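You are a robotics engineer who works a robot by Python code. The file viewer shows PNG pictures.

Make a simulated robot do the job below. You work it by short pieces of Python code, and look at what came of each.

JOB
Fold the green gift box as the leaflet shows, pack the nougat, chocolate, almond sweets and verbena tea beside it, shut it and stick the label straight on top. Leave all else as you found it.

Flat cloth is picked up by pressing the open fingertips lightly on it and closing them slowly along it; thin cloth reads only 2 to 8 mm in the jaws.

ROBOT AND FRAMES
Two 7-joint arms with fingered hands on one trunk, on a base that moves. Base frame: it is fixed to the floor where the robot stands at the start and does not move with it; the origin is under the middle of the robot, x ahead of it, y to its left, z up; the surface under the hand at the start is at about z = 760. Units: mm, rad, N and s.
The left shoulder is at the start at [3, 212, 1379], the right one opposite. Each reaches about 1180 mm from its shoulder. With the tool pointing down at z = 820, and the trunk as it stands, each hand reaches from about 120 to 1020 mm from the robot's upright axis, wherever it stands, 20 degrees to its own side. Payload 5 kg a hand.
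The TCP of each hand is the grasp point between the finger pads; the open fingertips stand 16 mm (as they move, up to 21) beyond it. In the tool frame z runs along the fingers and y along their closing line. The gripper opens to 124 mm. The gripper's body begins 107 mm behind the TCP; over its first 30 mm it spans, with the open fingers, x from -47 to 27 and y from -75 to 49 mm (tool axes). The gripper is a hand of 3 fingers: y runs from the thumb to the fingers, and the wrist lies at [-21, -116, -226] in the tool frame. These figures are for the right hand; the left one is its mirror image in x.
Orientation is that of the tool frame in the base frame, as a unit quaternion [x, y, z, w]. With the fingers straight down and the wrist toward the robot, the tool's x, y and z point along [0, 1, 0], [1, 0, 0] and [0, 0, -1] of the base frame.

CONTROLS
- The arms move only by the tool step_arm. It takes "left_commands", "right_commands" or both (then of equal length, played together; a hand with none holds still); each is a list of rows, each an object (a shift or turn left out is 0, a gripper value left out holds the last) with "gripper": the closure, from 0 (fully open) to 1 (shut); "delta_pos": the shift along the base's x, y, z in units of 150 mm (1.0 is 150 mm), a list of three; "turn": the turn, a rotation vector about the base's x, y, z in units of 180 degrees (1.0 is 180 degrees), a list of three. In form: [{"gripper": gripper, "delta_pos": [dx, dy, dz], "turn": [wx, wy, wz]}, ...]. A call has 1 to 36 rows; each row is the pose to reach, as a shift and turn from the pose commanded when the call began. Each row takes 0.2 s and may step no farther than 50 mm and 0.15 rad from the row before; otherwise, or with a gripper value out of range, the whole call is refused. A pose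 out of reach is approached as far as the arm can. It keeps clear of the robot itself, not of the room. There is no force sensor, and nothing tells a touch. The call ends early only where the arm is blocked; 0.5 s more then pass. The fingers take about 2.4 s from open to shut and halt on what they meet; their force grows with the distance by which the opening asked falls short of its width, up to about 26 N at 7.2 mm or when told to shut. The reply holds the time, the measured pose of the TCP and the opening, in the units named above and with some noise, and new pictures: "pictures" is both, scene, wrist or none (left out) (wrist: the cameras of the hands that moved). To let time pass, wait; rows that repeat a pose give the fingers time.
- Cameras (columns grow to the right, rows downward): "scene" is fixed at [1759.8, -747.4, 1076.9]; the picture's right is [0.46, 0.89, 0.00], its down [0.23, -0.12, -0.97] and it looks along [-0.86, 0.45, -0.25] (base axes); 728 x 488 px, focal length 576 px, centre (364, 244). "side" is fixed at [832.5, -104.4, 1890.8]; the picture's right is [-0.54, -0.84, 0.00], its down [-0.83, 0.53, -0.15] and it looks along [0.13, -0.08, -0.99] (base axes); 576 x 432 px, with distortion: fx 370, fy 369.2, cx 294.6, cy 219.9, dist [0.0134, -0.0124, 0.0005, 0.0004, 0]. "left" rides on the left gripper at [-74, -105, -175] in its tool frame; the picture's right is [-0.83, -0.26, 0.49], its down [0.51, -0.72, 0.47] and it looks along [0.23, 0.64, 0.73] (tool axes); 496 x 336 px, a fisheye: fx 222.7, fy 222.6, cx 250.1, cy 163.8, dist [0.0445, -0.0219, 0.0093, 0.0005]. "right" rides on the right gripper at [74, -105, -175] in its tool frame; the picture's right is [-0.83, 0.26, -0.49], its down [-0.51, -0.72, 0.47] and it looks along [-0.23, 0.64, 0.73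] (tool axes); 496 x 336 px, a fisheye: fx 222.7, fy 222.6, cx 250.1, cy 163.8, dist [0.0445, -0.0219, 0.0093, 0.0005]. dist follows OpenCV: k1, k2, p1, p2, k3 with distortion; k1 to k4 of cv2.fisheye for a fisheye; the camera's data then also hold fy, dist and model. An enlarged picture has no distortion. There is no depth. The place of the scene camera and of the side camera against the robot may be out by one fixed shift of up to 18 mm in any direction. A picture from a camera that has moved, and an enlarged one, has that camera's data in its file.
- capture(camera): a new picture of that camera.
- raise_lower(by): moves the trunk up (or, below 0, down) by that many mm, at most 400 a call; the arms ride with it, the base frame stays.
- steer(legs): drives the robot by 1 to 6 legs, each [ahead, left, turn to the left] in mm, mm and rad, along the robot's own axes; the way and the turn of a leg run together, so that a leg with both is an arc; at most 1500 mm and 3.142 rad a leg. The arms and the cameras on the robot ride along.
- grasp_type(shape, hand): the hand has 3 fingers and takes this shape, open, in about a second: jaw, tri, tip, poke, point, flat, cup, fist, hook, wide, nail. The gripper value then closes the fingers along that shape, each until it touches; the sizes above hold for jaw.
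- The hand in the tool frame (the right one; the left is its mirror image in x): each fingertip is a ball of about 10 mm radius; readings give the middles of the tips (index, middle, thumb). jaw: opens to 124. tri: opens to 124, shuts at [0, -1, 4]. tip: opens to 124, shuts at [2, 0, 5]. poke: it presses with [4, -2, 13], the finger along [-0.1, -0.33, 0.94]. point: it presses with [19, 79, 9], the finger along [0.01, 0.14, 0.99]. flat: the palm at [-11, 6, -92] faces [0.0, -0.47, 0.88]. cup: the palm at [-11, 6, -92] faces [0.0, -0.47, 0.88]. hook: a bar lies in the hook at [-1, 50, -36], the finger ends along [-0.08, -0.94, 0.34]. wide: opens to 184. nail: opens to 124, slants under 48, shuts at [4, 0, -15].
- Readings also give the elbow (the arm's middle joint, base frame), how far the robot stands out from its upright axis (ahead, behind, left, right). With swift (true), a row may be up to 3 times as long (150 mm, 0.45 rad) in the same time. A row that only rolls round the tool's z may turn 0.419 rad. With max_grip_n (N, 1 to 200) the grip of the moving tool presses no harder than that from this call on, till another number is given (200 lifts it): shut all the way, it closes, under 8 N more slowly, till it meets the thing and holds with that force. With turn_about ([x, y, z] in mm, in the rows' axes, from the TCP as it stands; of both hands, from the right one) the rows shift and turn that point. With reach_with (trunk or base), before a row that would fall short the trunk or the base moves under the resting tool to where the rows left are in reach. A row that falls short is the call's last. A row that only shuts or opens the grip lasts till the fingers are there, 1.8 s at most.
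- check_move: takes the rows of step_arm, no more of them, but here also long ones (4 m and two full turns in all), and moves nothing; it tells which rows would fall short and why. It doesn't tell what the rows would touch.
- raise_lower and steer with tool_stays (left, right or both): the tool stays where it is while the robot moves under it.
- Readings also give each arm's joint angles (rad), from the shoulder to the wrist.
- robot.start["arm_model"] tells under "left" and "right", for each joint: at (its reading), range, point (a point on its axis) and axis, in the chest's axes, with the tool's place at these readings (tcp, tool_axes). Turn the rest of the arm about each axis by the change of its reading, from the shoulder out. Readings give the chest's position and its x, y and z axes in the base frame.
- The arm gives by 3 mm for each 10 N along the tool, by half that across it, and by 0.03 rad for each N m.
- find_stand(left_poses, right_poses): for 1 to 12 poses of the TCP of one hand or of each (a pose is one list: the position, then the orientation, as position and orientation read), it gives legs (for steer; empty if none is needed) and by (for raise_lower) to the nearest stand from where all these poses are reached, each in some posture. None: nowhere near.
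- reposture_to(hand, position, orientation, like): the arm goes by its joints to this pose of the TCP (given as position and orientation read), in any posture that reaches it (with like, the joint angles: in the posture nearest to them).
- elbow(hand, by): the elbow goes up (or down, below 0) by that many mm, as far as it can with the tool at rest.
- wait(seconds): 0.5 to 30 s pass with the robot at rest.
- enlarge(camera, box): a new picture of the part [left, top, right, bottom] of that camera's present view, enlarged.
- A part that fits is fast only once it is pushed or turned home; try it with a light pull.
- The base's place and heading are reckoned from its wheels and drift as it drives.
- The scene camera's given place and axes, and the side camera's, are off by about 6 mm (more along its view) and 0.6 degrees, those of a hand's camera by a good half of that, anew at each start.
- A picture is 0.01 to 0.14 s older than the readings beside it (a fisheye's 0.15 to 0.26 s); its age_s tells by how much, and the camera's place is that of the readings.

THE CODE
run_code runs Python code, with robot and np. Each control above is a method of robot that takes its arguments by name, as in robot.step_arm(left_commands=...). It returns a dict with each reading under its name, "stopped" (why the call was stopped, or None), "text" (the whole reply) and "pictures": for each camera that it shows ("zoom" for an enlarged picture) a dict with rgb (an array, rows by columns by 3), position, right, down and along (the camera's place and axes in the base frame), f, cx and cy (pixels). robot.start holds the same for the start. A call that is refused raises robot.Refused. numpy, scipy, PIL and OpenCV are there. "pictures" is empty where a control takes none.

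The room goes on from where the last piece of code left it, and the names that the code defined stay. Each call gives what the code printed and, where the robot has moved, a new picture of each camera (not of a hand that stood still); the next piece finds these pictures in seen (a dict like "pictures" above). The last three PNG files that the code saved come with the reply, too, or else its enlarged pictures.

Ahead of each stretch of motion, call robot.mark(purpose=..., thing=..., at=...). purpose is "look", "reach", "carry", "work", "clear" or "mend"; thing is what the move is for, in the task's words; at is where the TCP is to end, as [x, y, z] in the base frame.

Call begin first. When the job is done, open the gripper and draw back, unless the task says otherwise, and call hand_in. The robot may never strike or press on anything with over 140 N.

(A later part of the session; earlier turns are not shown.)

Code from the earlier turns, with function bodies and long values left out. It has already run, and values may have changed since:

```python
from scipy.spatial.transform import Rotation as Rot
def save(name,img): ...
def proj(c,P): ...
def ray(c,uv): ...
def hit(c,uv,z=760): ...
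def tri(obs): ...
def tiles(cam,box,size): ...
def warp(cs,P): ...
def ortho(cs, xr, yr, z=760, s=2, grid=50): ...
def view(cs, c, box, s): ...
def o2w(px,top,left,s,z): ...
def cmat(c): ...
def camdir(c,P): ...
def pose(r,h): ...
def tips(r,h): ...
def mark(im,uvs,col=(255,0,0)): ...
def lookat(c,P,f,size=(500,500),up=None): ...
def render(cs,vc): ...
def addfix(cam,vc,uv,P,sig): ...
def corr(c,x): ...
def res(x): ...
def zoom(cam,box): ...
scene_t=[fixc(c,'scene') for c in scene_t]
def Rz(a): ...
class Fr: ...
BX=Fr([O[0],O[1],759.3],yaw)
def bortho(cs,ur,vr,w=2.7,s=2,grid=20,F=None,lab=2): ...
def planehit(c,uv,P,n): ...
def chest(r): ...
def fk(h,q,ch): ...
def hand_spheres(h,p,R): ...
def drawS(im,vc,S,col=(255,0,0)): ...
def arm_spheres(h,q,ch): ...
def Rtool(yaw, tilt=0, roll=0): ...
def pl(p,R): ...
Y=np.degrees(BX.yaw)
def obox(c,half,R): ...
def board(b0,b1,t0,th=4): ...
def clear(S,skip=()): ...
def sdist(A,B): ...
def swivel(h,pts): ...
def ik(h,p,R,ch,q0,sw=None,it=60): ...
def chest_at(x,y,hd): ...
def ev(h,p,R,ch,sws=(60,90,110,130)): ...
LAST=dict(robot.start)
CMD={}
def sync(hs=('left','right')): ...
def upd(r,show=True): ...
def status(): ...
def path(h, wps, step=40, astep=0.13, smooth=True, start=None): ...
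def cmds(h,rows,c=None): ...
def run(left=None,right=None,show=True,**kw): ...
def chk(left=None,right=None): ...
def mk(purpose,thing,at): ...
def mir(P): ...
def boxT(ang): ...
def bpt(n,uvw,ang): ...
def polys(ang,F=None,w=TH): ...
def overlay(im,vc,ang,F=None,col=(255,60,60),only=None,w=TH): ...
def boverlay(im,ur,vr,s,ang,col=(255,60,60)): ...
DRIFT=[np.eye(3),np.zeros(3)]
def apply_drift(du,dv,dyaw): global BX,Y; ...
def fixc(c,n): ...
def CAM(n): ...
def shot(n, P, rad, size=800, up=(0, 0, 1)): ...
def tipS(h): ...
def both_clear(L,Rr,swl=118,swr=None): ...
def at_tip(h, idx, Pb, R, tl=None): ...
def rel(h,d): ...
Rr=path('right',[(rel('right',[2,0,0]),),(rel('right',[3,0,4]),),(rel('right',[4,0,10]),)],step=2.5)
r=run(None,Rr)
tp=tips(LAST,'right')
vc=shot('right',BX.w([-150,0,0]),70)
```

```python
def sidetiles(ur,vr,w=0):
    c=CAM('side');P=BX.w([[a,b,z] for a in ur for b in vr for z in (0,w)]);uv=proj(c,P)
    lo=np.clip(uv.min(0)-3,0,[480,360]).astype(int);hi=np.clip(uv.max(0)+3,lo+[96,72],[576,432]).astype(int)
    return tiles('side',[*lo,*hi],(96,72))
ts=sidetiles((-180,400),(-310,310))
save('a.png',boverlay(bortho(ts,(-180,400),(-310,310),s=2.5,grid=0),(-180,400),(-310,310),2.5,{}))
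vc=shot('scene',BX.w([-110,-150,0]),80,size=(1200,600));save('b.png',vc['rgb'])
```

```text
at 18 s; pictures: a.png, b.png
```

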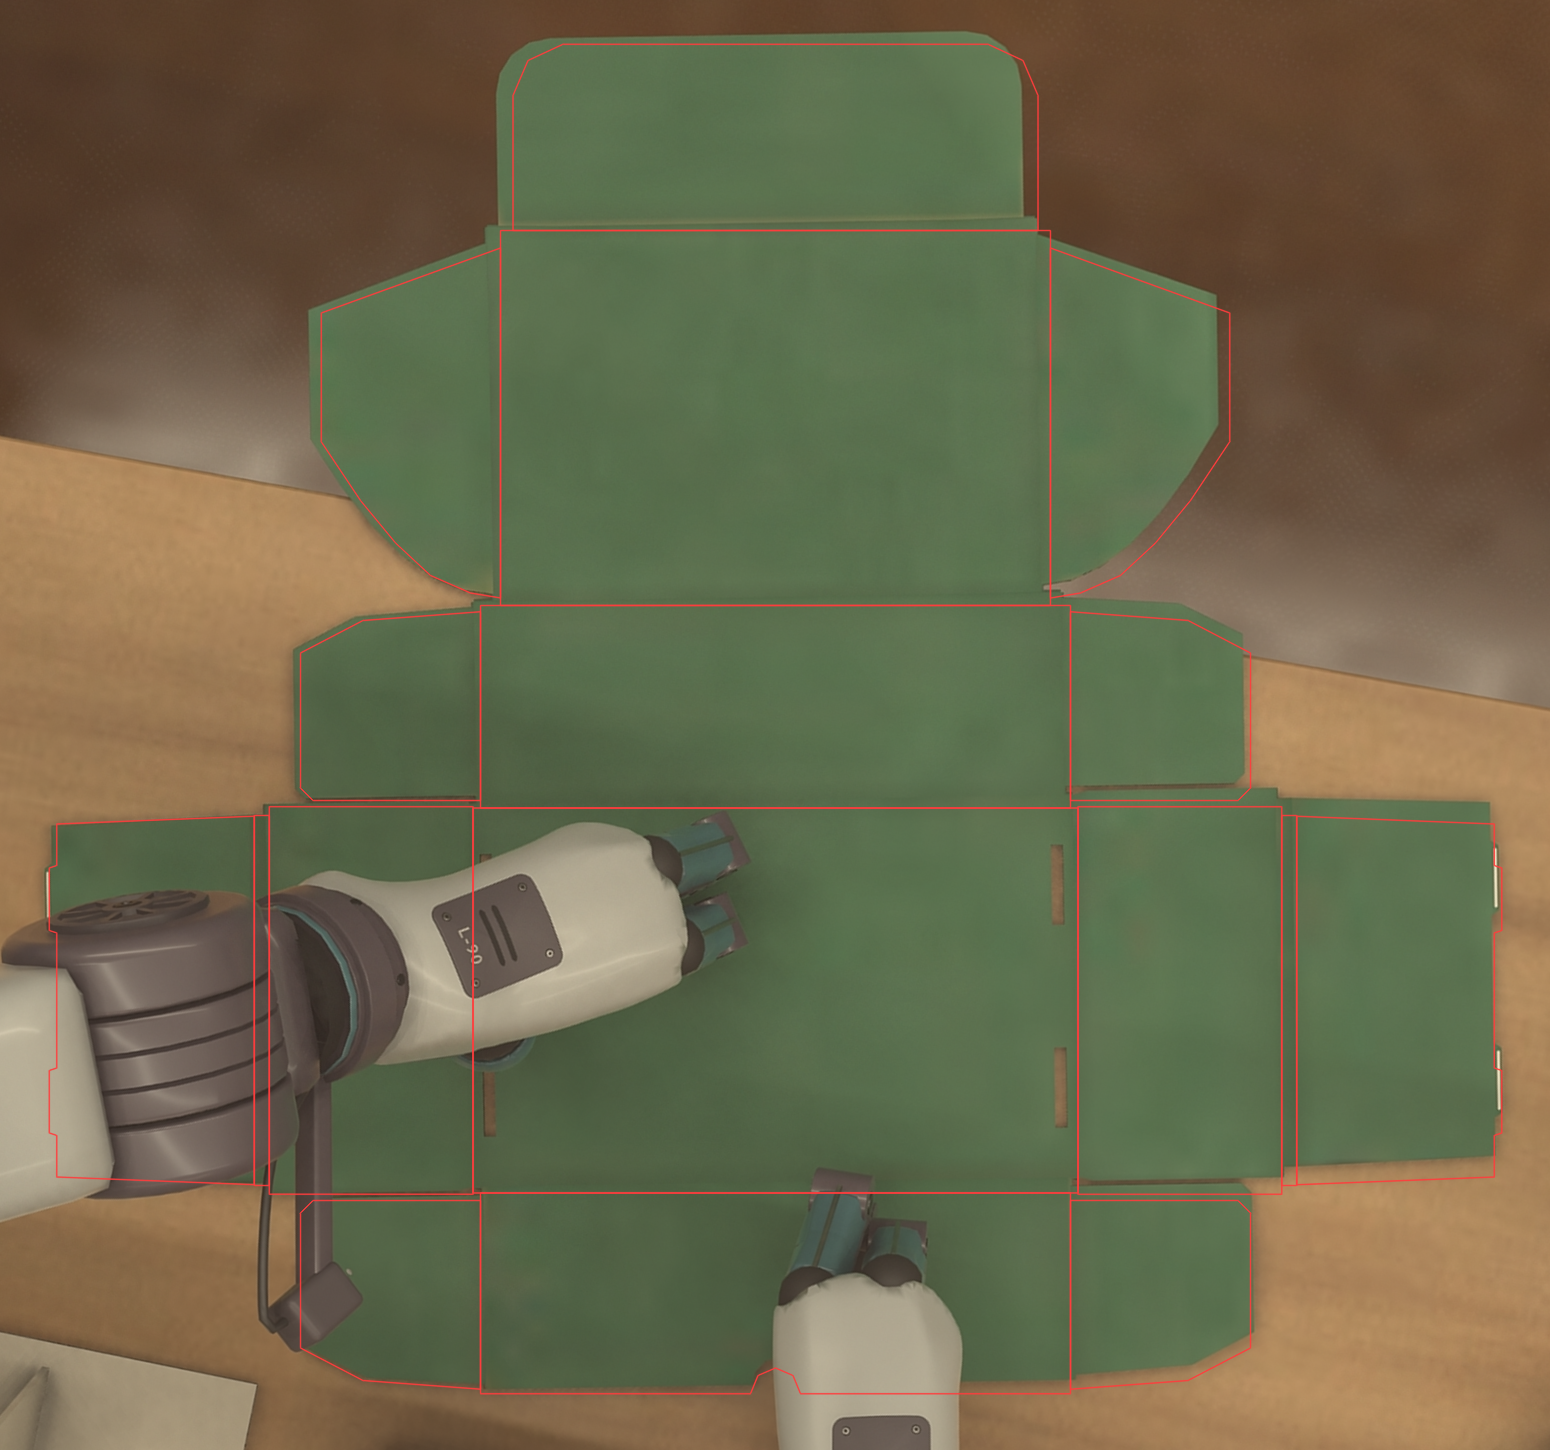

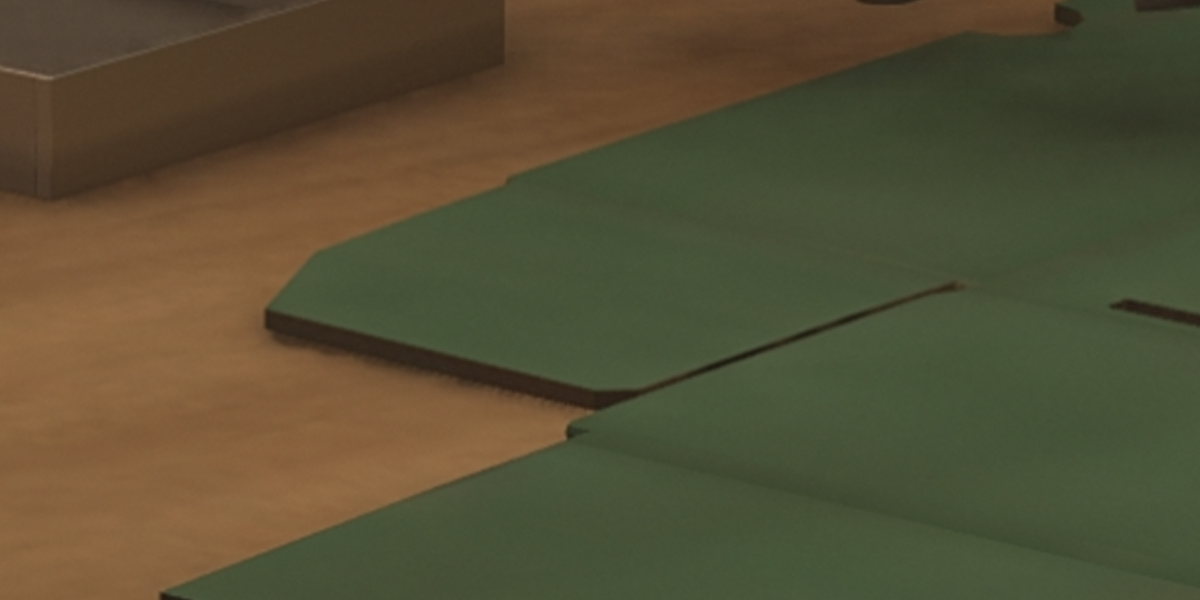

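```python
BX0=BX
def move_box(du,dv,dyaw):
    global BX,Y
    BX=Fr(BX.w([du,dv,0]),BX.yaw+np.radians(dyaw));Y=np.degrees(BX.yaw)
move_box(3.8,1.2,0.9)
vc=shot('scene',BX.w([-110,-150,0]),80,size=(1200,500));a=overlay(vc['rgb'],vc,{})
def dr(c):
    d=dict(c);R,t=DRIFT;d['position']=R@d['position']+t
    for k in('right','down','along'): d[k]=R@d[k]
    return d
v0=lookat(CAM('scene'),BX0.w([-110,-150,0]),vc['f'],(1200,500),up=(0,0,1));b=overlay(render([dr(c) for c in scene_t],v0),v0,{},BX0)
save('b.png',np.vstack([a,b]))
vc=shot('left',BX.w([-150,0,0]),90);save('a.png',overlay(vc['rgb'],vc,{}))
```

```text
at 18 s; pictures: b.png, a.png
```

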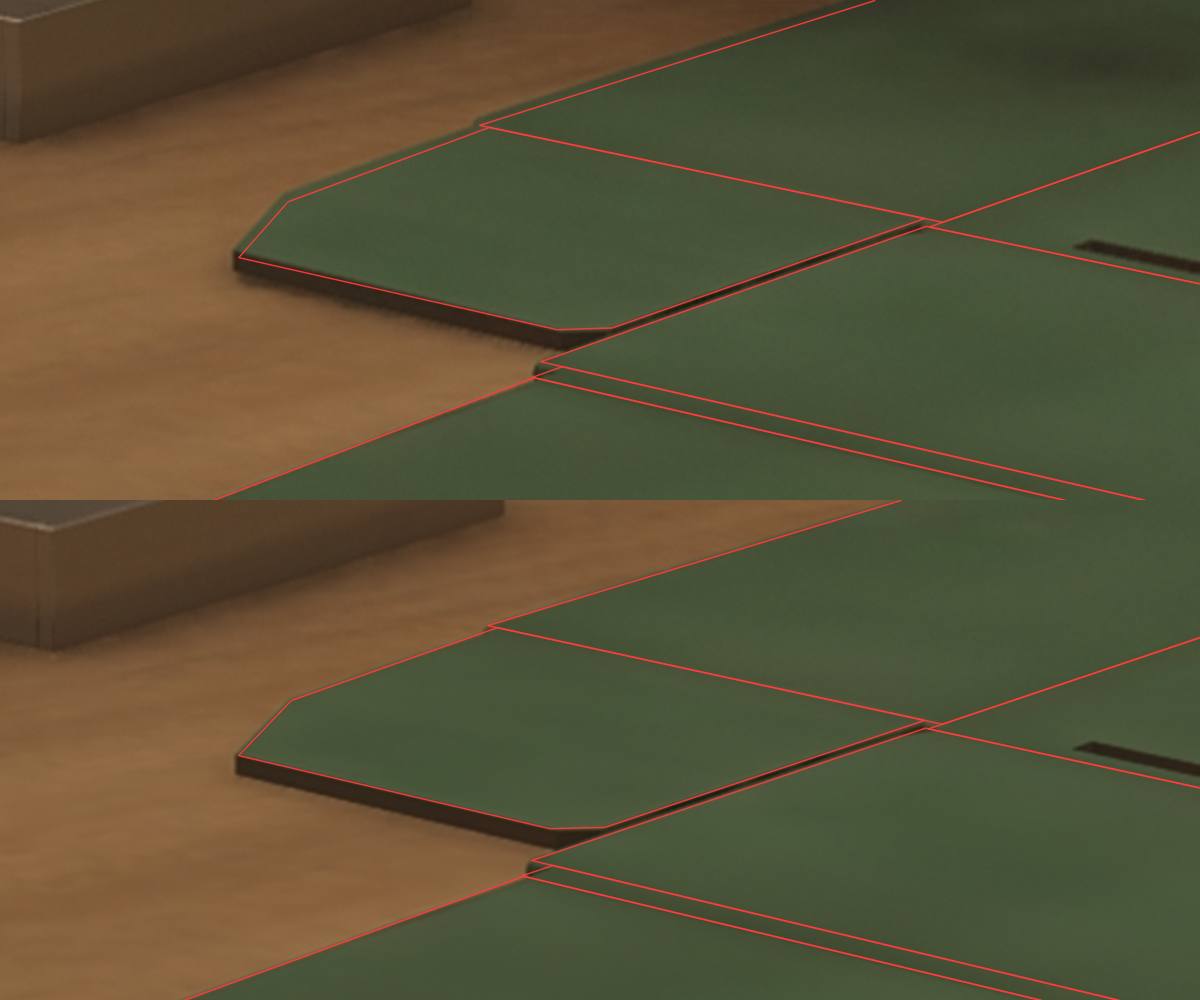

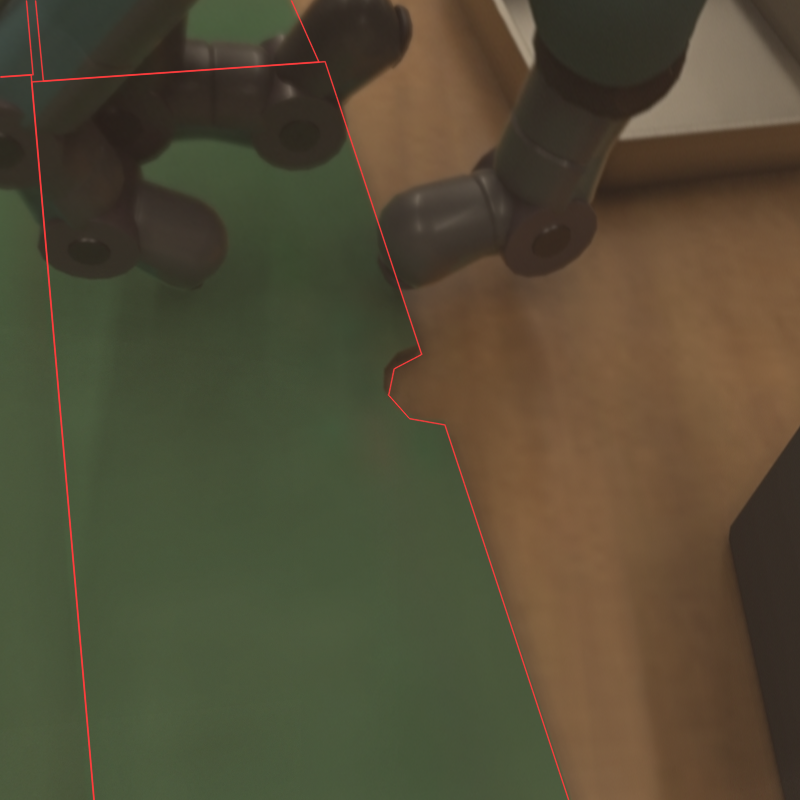

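```python
status()
Rr=path('right',[(rel('right',[-8,0,-4]),),(rel('right',[-8.5,0,-10.3]),),(rel('right',[-1.5,0,-10.3]),)],step=4,smooth=False)
mk('mend','green gift box: front wall',Rr[-1][0])
r=run(None,Rr)
tp=tips(LAST,'right')
vc=shot('scene',tp[2]+[10,0,0],60);save('a.png',overlay(drawS(vc['rgb'].copy(),vc,tipS('right')),vc,{}))
vc=shot('left',tp[2]+[10,0,0],40);save('b.png',overlay(drawS(vc['rgb'].copy(),vc,tipS('right')),vc,{}))
```

```text
left jaw tcp(box) [14.07 67.7  20.6 ] err [-1.18  1.13  6.1 ] [0.11 0.11 0.14] open 43.1 sw 114 (68, 'lstand')
    tips(tool) [[-8.8, 32.1, 5.2], [14.9, 31.0, 5.1], [1.9, -32.1, 3.7]] box [[19.2, 34.8, 15.3], [40.4, 45.6, 15.4], [2.6, 97.8, 17.0]] q [1.492, 0.536, -2.135, 1.525, 1.108, -0.283, 0.386]
right nail tcp(box) [-134.1   -33.61   10.  ] err [-1.96  1.12  0.21] [-0.21 -0.23 -0.06] open 34.6 sw 21 (50, 'tray')
    tips(tool) [[4.2, 27.1, -15.1], [-12.5, -3.5, -56.5], [3.7, -26.8, -17.5]] box [[-109.4, -29.8, 28.8], [-145.9, -45.7, 65.5], [-163.1, -29.4, 23.5]] q [0.037, 0.316, -0.419, 1.99, -0.024, -1.04, 0.396]
left jaw tcp(box) [14.08 67.48 20.5 ] err [-1.17  0.91  6.  ] [-0.11 -0.23  0.04] open 43.7 sw 114 (67, 'lstand')
    tips(tool) [[-8.9, 31.3, 4.9], [14.9, 31.0, 5.1], [1.1, -32.2, 4.1]] box [[18.8, 35.3, 15.7], [40.4, 45.3, 15.5], [1.9, 97.3, 16.3]] q [1.492, 0.536, -2.135, 1.525, 1.108, -0.279, 0.384]
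right nail tcp(box) [-136.8   -35.46   -0.9 ] err [-3.16 -0.74 -0.39] [-0.11 -0.17 -0.05] open 35.1 sw 21 (39, 'tray')
    tips(tool) [[4.2, 27.1, -15.1], [-12.5, -3.5, -56.5], [3.0, -29.0, -16.3]] box [[-112.1, -31.6, 17.9], [-148.5, -47.7, 54.6], [-167.8, -31.9, 11.1]] q [0.026, 0.316, -0.419, 1.972, -0.028, -1.014, 0.396]
at 19 s; pictures: scene, right, side, a.png, b.png
```

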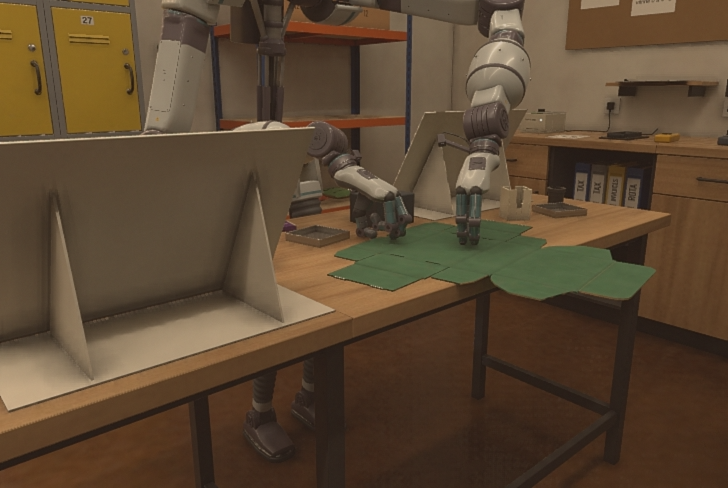

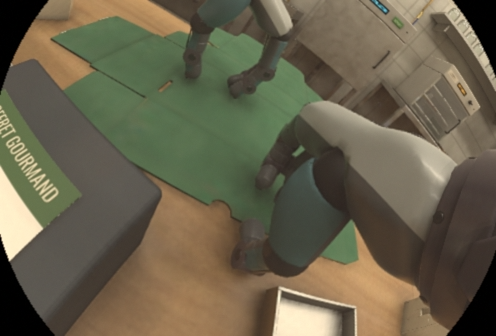

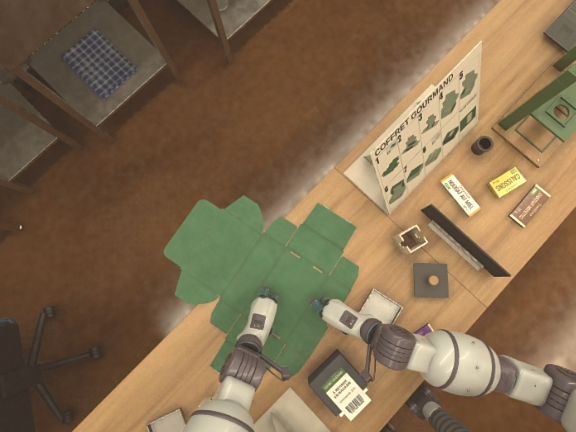

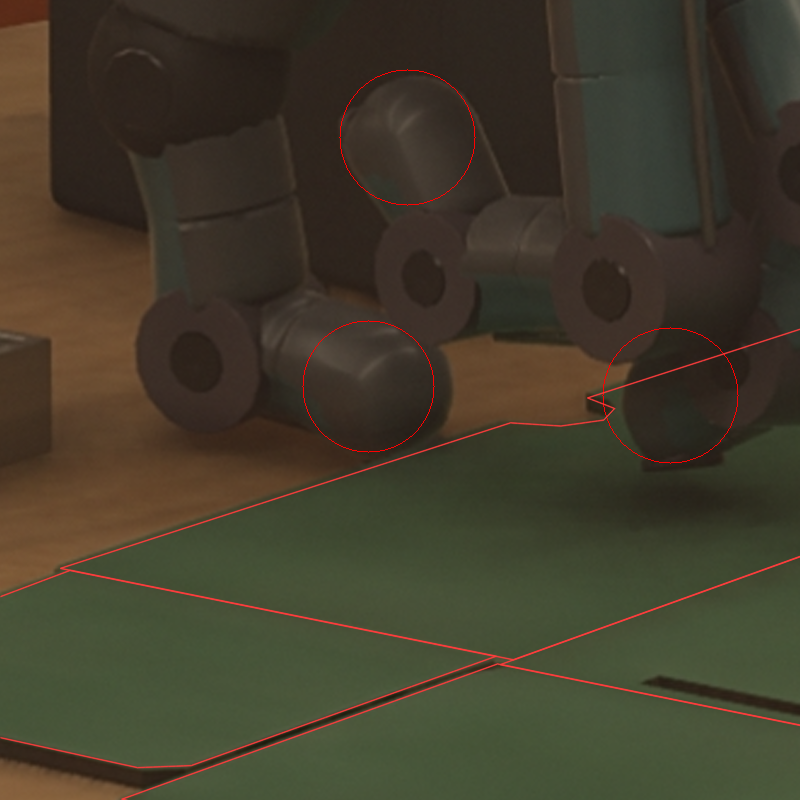

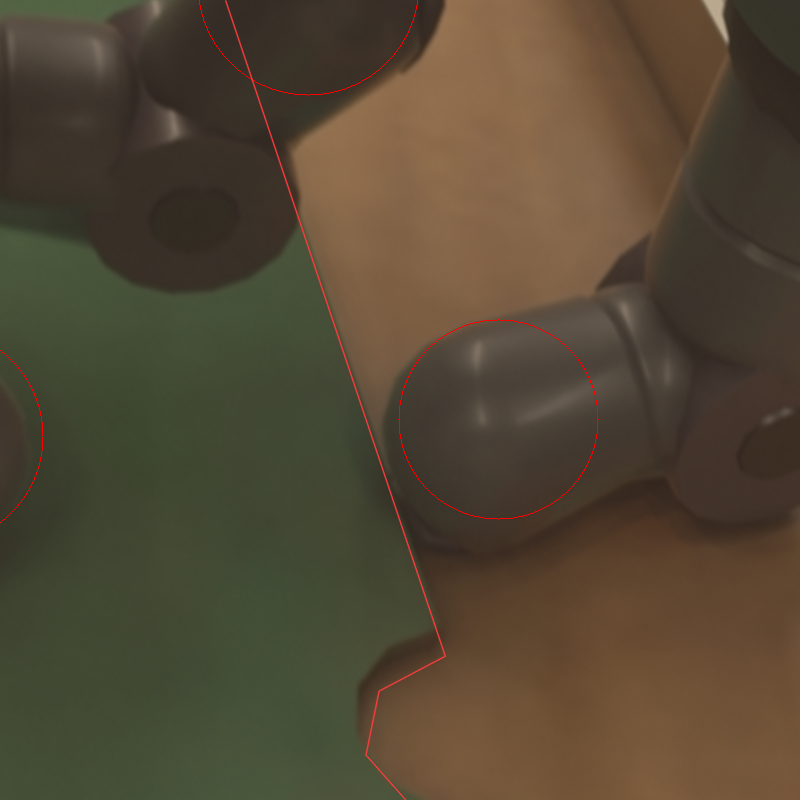

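```python
Rr=path('right',[(rel('right',[-4,0,0]),),(rel('right',[-4,0,-2.2]),),(rel('right',[1.5,0,-2.2]),)],step=3,smooth=False)
r=run(None,Rr)
tp=tips(LAST,'right')
vc=shot('scene',tp[2]+[10,0,0],60);save('a.png',overlay(drawS(vc['rgb'].copy(),vc,tipS('right')),vc,{}))
vc=shot('left',tp[2]+[10,0,0],40);save('b.png',overlay(drawS(vc['rgb'].copy(),vc,tipS('right')),vc,{}))
```

```text
left jaw tcp(box) [13.92 68.1  20.6 ] err [-1.33  1.53  6.1 ] [-0.11 -0.23  0.04] open 43.2 sw 114 (69, 'lstand')
    tips(tool) [[-8.0, 31.0, 5.1], [14.9, 31.0, 5.1], [-0.6, -32.0, 3.8]] box [[19.3, 36.5, 15.6], [40.2, 45.9, 15.6], [0.3, 97.0, 16.7]] q [1.494, 0.536, -2.136, 1.524, 1.112, -0.278, 0.38]
right nail tcp(box) [-136.61  -34.79    0.  ] err [-4.47 -0.06  2.71] [-0.17 -0.07 -0.06] open 34.9 sw 21 (40, 'tray')
    tips(tool) [[4.2, 27.1, -15.1], [-12.5, -3.5, -56.5], [3.0, -29.0, -16.3]] box [[-111.8, -30.9, 18.7], [-148.2, -46.9, 55.5], [-167.6, -31.2, 12.1]] q [0.03, 0.314, -0.419, 1.97, -0.026, -1.018, 0.396]
at 21 s; pictures: scene, side, a.png, b.png
```

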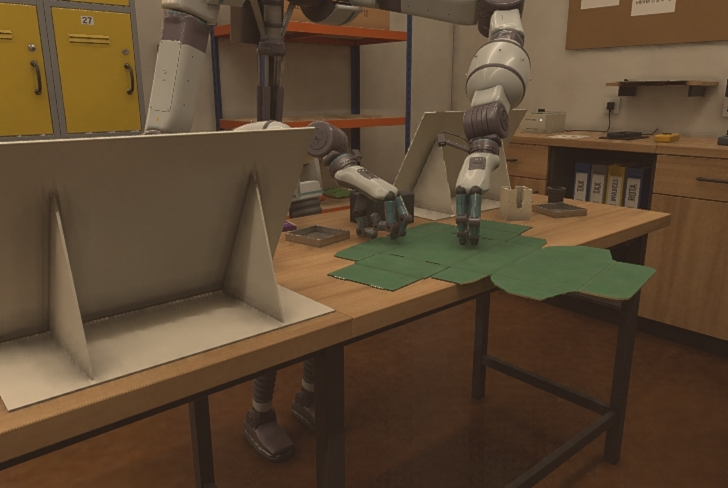

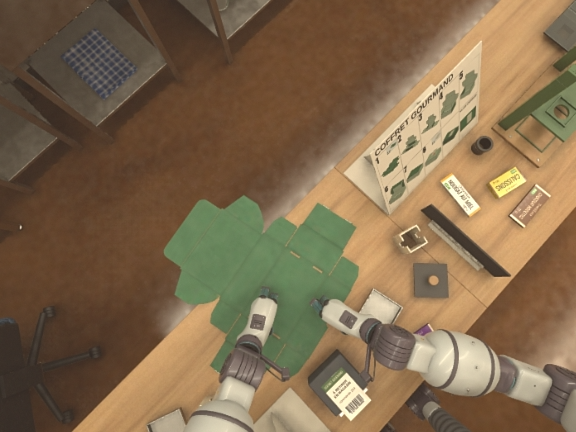

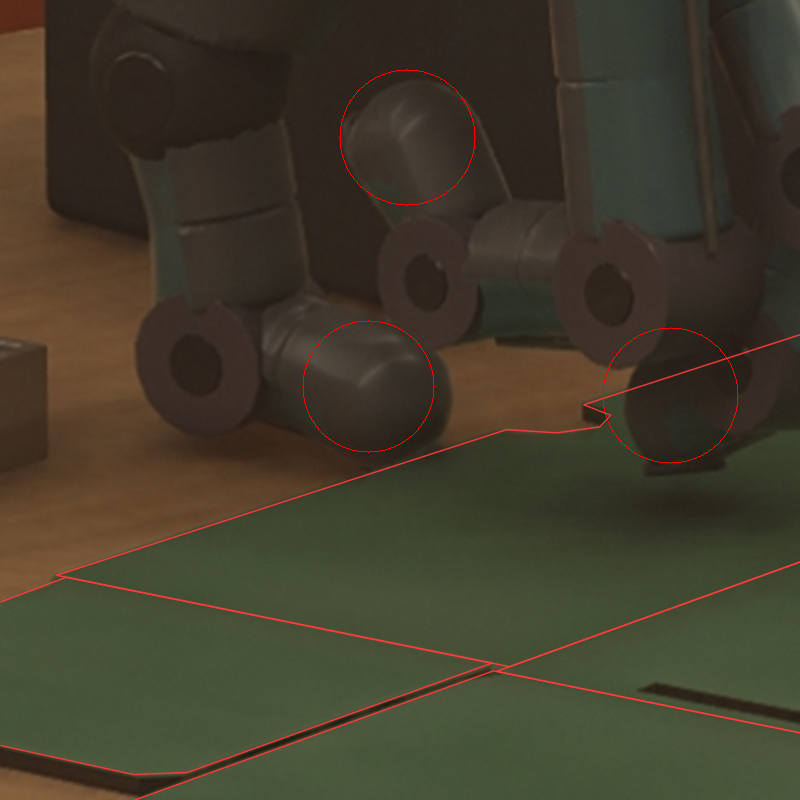

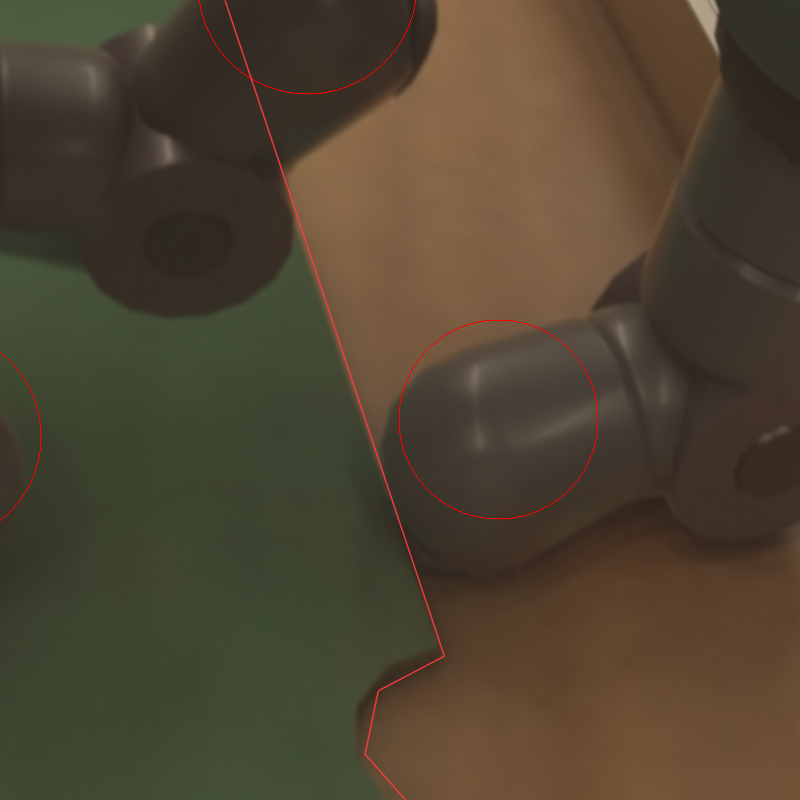

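```python
def about(pose0,hp,ax,deg,F=None):
    F=F or BX;c=F.w(hp);R=Rot.from_rotvec(F.R@np.array(ax,float)*np.radians(deg)).as_matrix()
    return [c+R@(pose0[0]-c),R@pose0[1],pose0[2]]
P0r=[rel('right',[-0.5,0,2.5]),CMD['right'][1],CMD['right'][2]]
Rr=[P0r]+[about(P0r,[-77,0,1.35],[0,1,0],a) for a in(1.5,3,5)]
mk('work','green gift box: front wall',Rr[-1][0])
r=run(None,Rr)
tp=tips(LAST,'right')
vc=shot('scene',tp[2]+[10,0,0],60);save('a.png',overlay(drawS(vc['rgb'].copy(),vc,tipS('right')),vc,{'F':5}))
vc=shot('left',tp[2]+[10,0,0],40);save('b.png',overlay(drawS(vc['rgb'].copy(),vc,tipS('right')),vc,{'F':5}))
```

```text
left jaw tcp(box) [14.6 67.9 20.3] err [-0.65  1.33  5.8 ] [-0.11  0.    0.04] open 44.4 sw 114 (68, 'lstand')
    tips(tool) [[-7.7, 30.3, 4.5], [14.9, 31.0, 5.1], [-0.5, -33.0, 3.1]] box [[20.0, 37.1, 15.9], [40.9, 45.7, 15.2], [0.7, 97.8, 17.1]] q [1.492, 0.538, -2.135, 1.524, 1.108, -0.278, 0.384]
right nail tcp(box) [-134.17  -34.24    4.9 ] err [-1.6   0.49  0.26] [-0.16 -0.17 -0.19] open 34.7 sw 21 (51, 'tray')
    tips(tool) [[4.2, 27.1, -15.1], [-12.5, -3.5, -56.5], [3.2, -26.4, -17.3]] box [[-107.9, -30.5, 21.5], [-141.0, -46.4, 61.2], [-161.4, -30.5, 20.7]] q [0.079, 0.309, -0.426, 1.967, 0.024, -1.14, 0.375]
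at 22 s; pictures: scene, right, side, a.png, b.png
```

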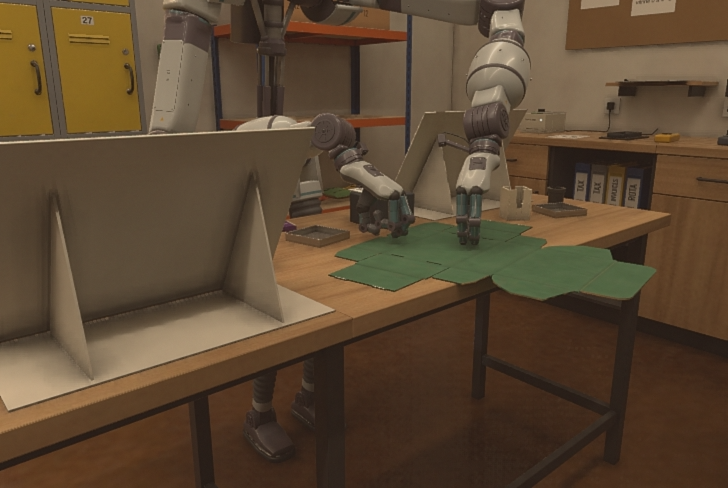

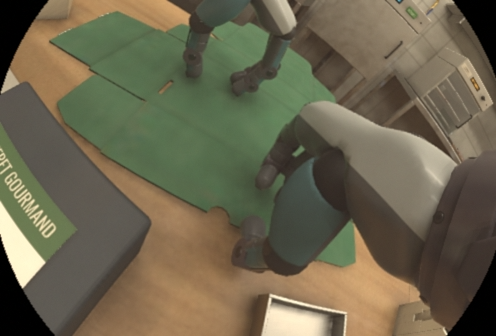

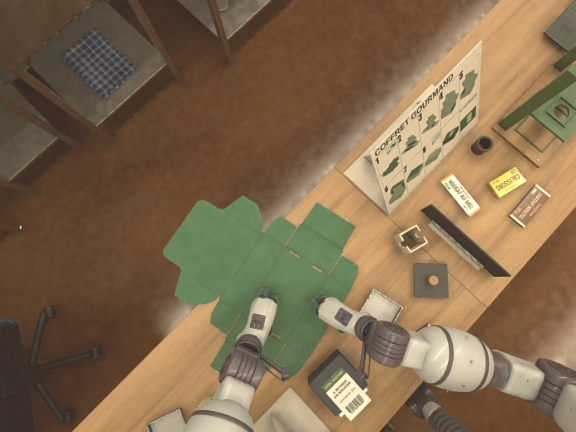

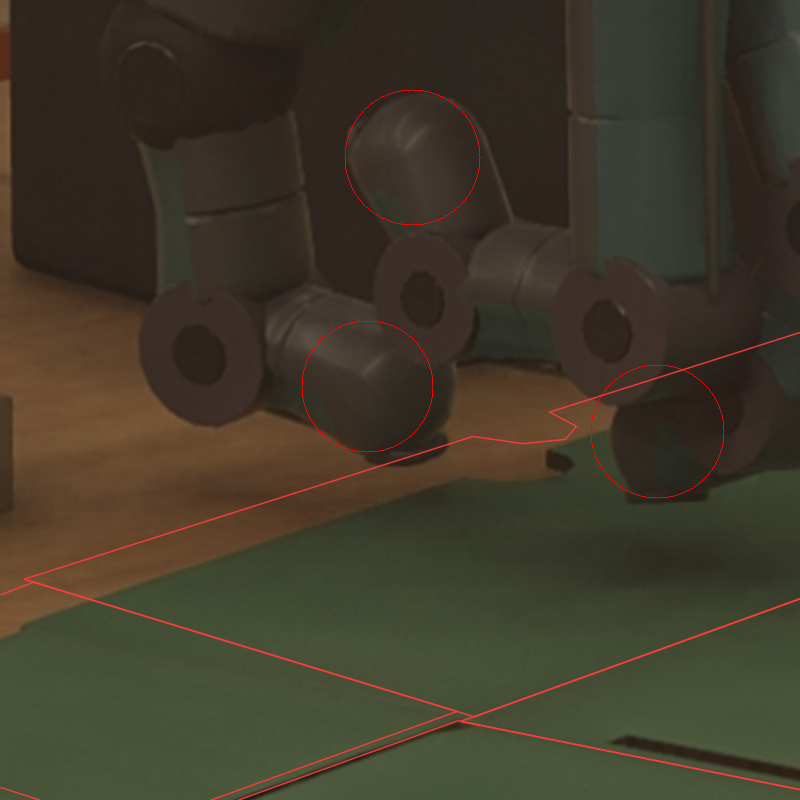

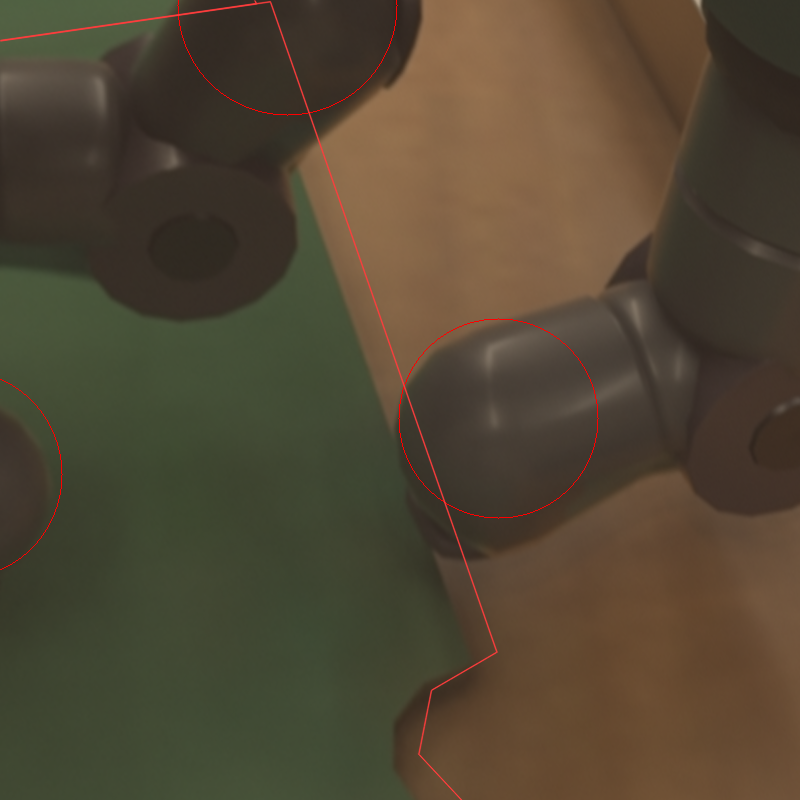

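```python
ts=sidetiles((-180,200),(-310,310))
save('a.png',boverlay(bortho(ts,(-180,200),(-310,310),s=2.5,grid=0),(-180,200),(-310,310),2.5,{}))
ch=chest(LAST)
def tryp(h,p,R,sws,q0=None):
    for sw in sws:
        q,e=ik(h,p,R,ch,LAST[h+'_joint angles'] if q0 is None else q0,sw,it=100)
        print('   ',h,sw,'err %.1f'%e,q,clear(np.vstack([arm_spheres(h,q,ch),hand_spheres(h,p,R)])))
for yw,tl in((-30,20),(-10,20),(-30,5)):
    R=Rtool(Y+yw,tl);print(yw,tl);tryp('left',at_tip('left',2,[250,30,0],R),R,(100,115))
for yw in(-150,-180,150):
    R=Rtool(Y+yw,-32);print(yw);q0=np.array(LAST['right_joint angles']);q0[6]=-2 if yw<0 else 2.8
    for q6 in(-2,2.5):
        q0[6]=q6;tryp('right',at_tip('right',0,[-160,-22,12],R,[4,-2,4]),R,(22,50),q0)
print(r['text'][-600:])
```

```text
-30 20
    left 100 err 0.0 [ 1.25  0.26 -1.82  0.81  0.14 -0.24  1.5 ] (66, 'table')
    left 115 err 0.0 [ 1.35  0.22 -2.08  0.81 -0.06 -0.24  1.96] (66, 'table')
-10 20
    left 100 err 0.0 [ 1.26  0.21 -1.85  0.85  0.16 -0.62  1.72] (65, 'table')
    left 115 err 0.0 [ 1.36  0.17 -2.11  0.85  0.24 -0.59  1.91] (65, 'table')
-30 5
    left 100 err 0.1 [ 1.28  0.13 -1.81  0.56  1.35 -0.36  0.33] (83, 'table')
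    left 115 err 0.0 [ 1.35  0.1  -2.07  0.56  1.58 -0.29  0.36] (83, 'table')
-150
    right 22 err 38.8 [ 0.26  0.27 -0.52  1.9   0.31 -1.97 -2.98] (18, 'tray')
    right 50 err 0.0 [ 0.54  0.55 -0.94  1.9   0.69 -1.77 -2.87] (18, 'tray')
    right 22 err 7.8 [ 0.26  0.27 -0.52  1.9   0.31 -1.97  2.98] (18, 'tray')
    right 50 err 63.2 [ 0.53  0.56 -0.94  1.91  0.69 -1.77  2.98] (18, 'tray')
-180
    right 22 err 0.0 [ 0.29  0.25 -0.56  1.87  0.36 -1.96 -2.68] (31, 'disp')
    right 50 err 0.1 [ 0.57  0.53 -0.98  1.87  0.74 -1.74 -2.32] (31, 'disp')
    right 22 err 92.2 [ 0.27  0.26 -0.55  1.89  0.36 -1.96  2.98] (31, 'disp')
    right 50 err 146.3 [ 0.53  0.55 -0.96  1.93  0.72 -1.75  2.98] (31, 'disp')
150
    right 22 err 0.1 [ 0.33  0.24 -0.57  1.83  0.4  -1.92 -2.14] (-7, 'disp')
    right 50 err 0.0 [ 0.61  0.5  -1.    1.83  0.77 -1.7  -1.79] (-7, 'disp')
    right 22 err 176.0 [ 0.27  0.25 -0.58  1.91  0.39 -1.94  2.98] (-7, 'disp')
    right 50 err 229.2 [ 0.52  0.56 -0.98  1.96  0.74 -1.72  2.98] (-7, 'disp')
ght_orientation: [0.551, 0.834, 0.022, 0.017]
right_opening: 34.7
right_shape: nail
right_fingertips: [[4.2, 27.1, -15.1], [-12.5, -3.5, -56.5], [3.2, -26.4, -17.3]]
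right_joint angles: [0.079, 0.309, -0.426, 1.967, 0.024, -1.14, 0.375]
right_elbow: [281.9, -497.3, 916.7]
right joints allow a turn about the tool's z of: [0.524, -4.189]
trunk travel left (down, up): [-564.0, -1.0]
robot x, y, heading: [181.3, -167.3, 0.24]
stands out: [722.0, 260.0, 527.0, 426.0]
chest position: [163.7, -171.1, 1382.4]
chest axes: [[0.9655, 0.2353, -0.1119], [-0.2368, 0.9716, -0.0001], [0.1086, 0.0266, 0.9937]]
at 22 s; pictures: a.png
```

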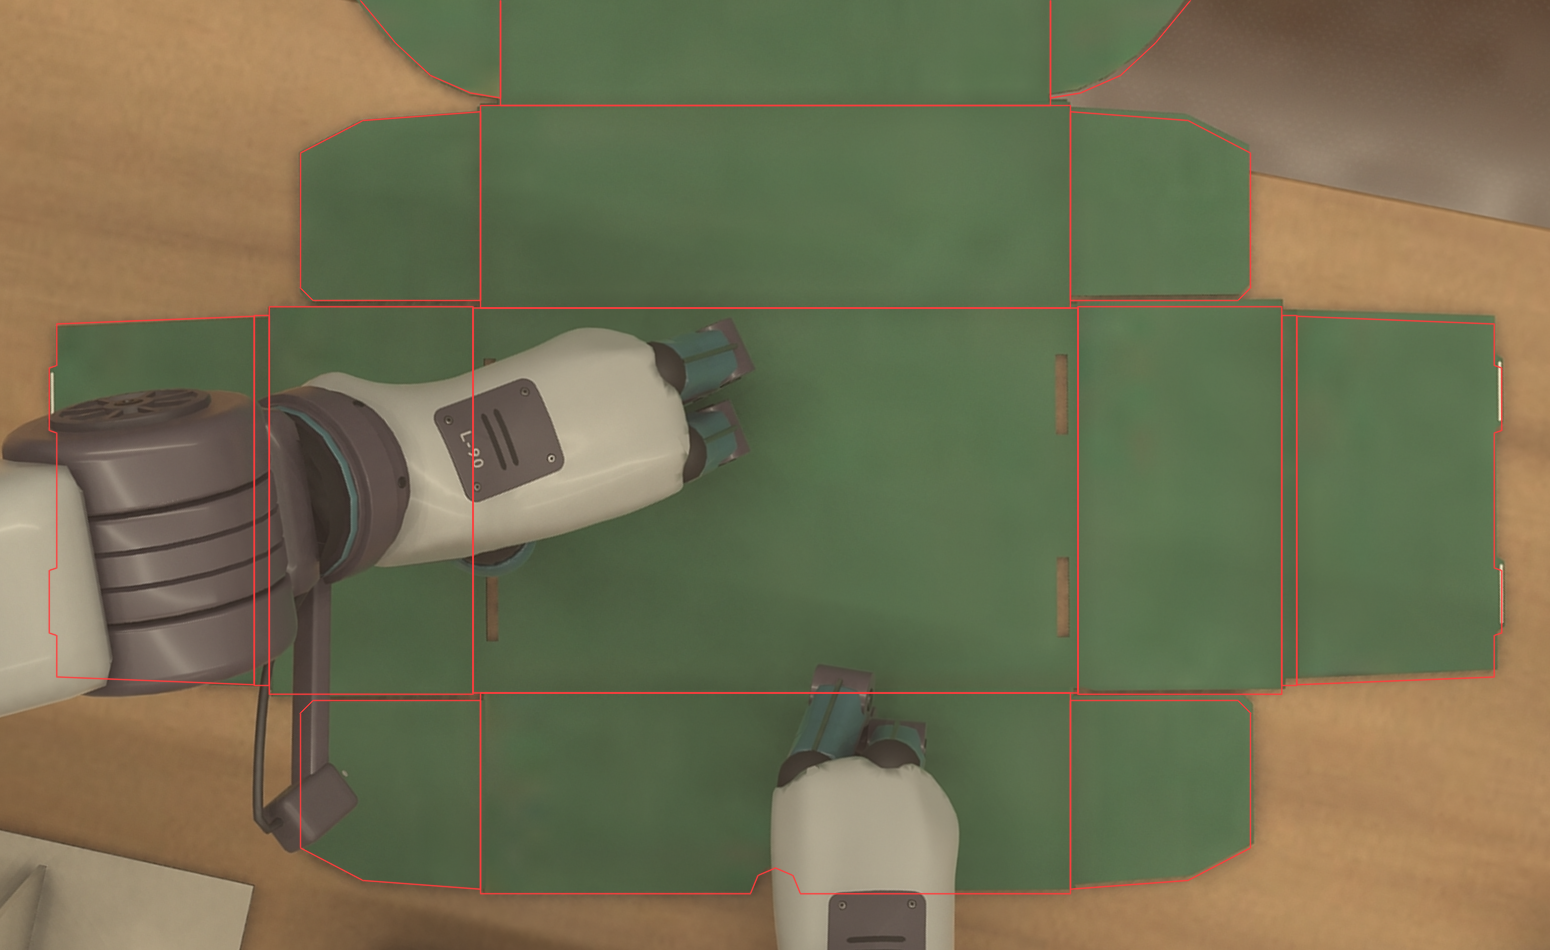

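```python
move_box(1.2,-0.4,0.35)
RS=Rtool(Y,30);tl=[3,-33.5,-17]
RL=Rtool(Y-42,-3)
Rr=path('right',[(at_tip('right',2,[-170,-30,30],Rtool(Y,15),[3,-30,-17]),Rtool(Y,15),0.68),(at_tip('right',2,[-173,-28,25],RS,tl),RS,0.645)],step=15,astep=.06)
L=path('left',[(rel('left',[15,-3,35]),),(BX.w([200,10,50]),RL),(BX.w([236,0,24]),RL)],step=35)
both_clear(L,Rr,swl=112);chk(L,Rr)
mk('reach','green gift box: lid',L[-1][0])
r=run(L,Rr)
tp=tips(LAST,'right')
vc=shot('scene',tp[2]+[30,0,20],90);save('a.png',overlay(drawS(vc['rgb'].copy(),vc,tipS('right')),vc,{}))
```

```text
min clear L (88, 'lstand') R (34, 'disp') between 119 ik err 0 0
check: every row is in reach
left fingertips at the last pose, as now bent (base frame): [[1064.0, 33.0, 777.0], [1071.0, 55.0, 777.0], [1005.0, 59.0, 783.0]]
right fingertips at the last pose, as now bent (base frame): [[726.0, -123.0, 813.0], [690.0, -158.0, 833.0], [684.0, -143.0, 788.0]]
left jaw tcp(box) [233.59  -1.05  25.3 ] err [-2.41 -1.05  1.3 ] [-0.14  0.03 -0.02] open 43.3 sw 105 (136, 'lstand')
    tips(tool) [[-7.7, 30.3, 4.5], [14.9, 31.0, 5.1], [-0.1, -31.9, 4.3]] box [[250.7, -26.9, 19.3], [266.4, -10.5, 18.6], [209.7, 20.3, 22.6]] q [1.361, 0.152, -1.908, 0.665, 1.681, -0.49, -0.009]
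right nail tcp(box) [-136.01  -30.83   27.8 ] err [-0.52  0.17  0.77] [-0.1  -0.18  0.31] open 43.4 sw 16 (34, 'disp')
    tips(tool) [[3.4, 31.2, -13.8], [-12.5, -3.5, -56.5], [2.9, -32.9, -17.1]] box [[-116.0, -27.3, 55.4], [-167.4, -43.4, 74.9], [-173.1, -28.1, 26.0]] q [-0.148, 0.281, -0.349, 1.997, -0.272, -0.534, 0.476]
at 25 s; pictures: scene, right, left, side, a.png
```

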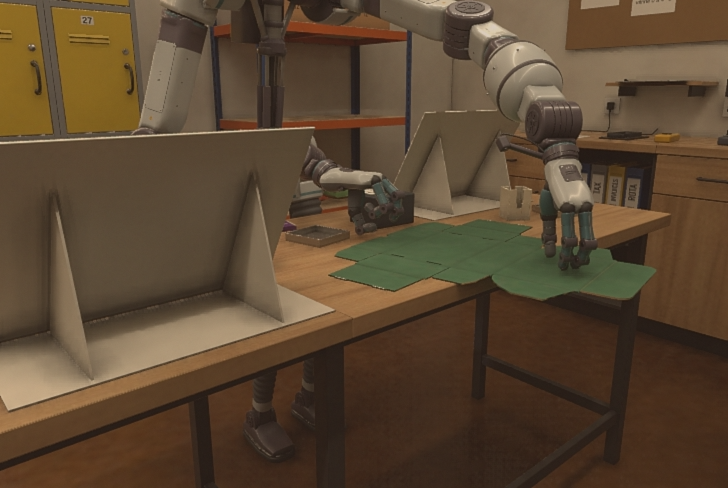

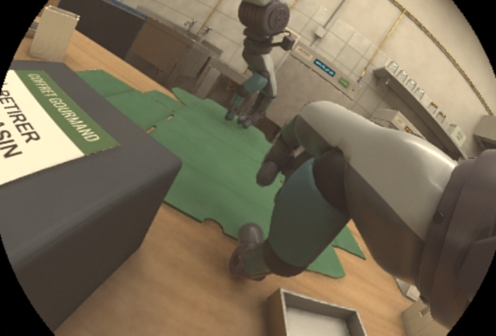

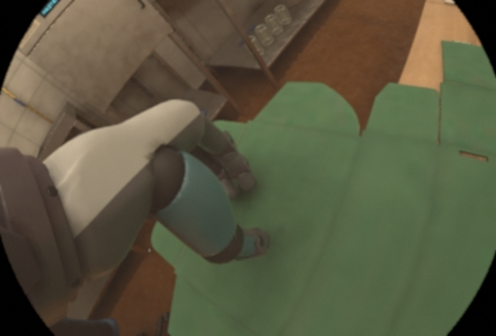

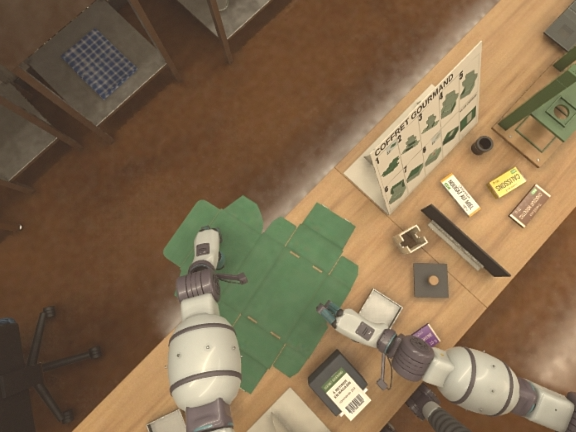

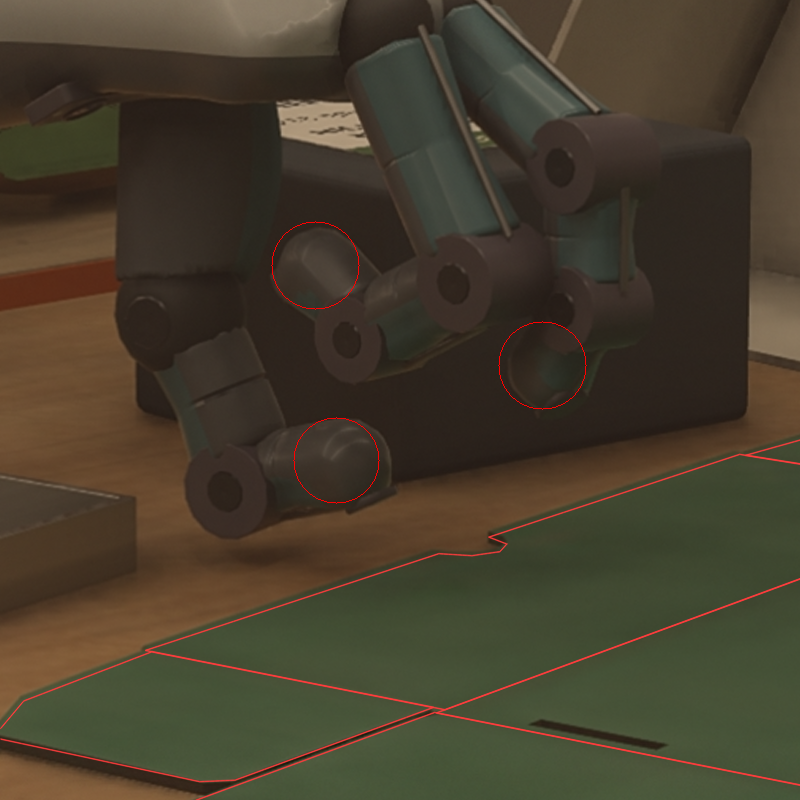

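```python
L=path('left',[(rel('left',[0,0,-12]),)],step=3)
Rr=path('right',[(rel('right',[0,0,-3.5]),)],step=3)
mk('work','green gift box: lid',L[-1][0])
r=run(L,Rr)
vc=shot('scene',BX.w([80,0,0]),330,size=(1500,600));save('a.png',overlay(vc['rgb'],vc,{}))
tp=tips(LAST,'right')
vc=shot('scene',tp[2]+[30,0,10],90);save('b.png',overlay(drawS(vc['rgb'].copy(),vc,tipS('right')),vc,{}))
```

```text
left jaw tcp(box) [233.42   0.02  12.3 ] err [-2.58  0.02  0.3 ] [-0.16  0.15 -0.18] open 44.0 sw 104 (127, 'lstand')
    tips(tool) [[-8.6, 31.9, 4.9], [14.9, 31.0, 5.1], [-0.6, -32.0, 3.5]] box [[251.0, -27.6, 5.8], [266.2, -9.6, 5.5], [209.2, 21.1, 10.5]] q [1.339, 0.14, -1.888, 0.632, 1.689, -0.492, -0.044]
right nail tcp(box) [-137.4   -30.75   24.1 ] err [-1.91  0.25  0.57] [-0.03 -0.04  0.16] open 43.4 sw 16 (31, 'disp')
    tips(tool) [[3.4, 31.2, -13.8], [-12.5, -3.5, -56.5], [2.9, -32.9, -17.1]] box [[-117.3, -27.3, 51.7], [-168.7, -43.3, 71.3], [-174.4, -28.0, 22.4]] q [-0.152, 0.279, -0.347, 1.991, -0.276, -0.527, 0.478]
at 26 s; pictures: scene, right, left, side, a.png, b.png
```

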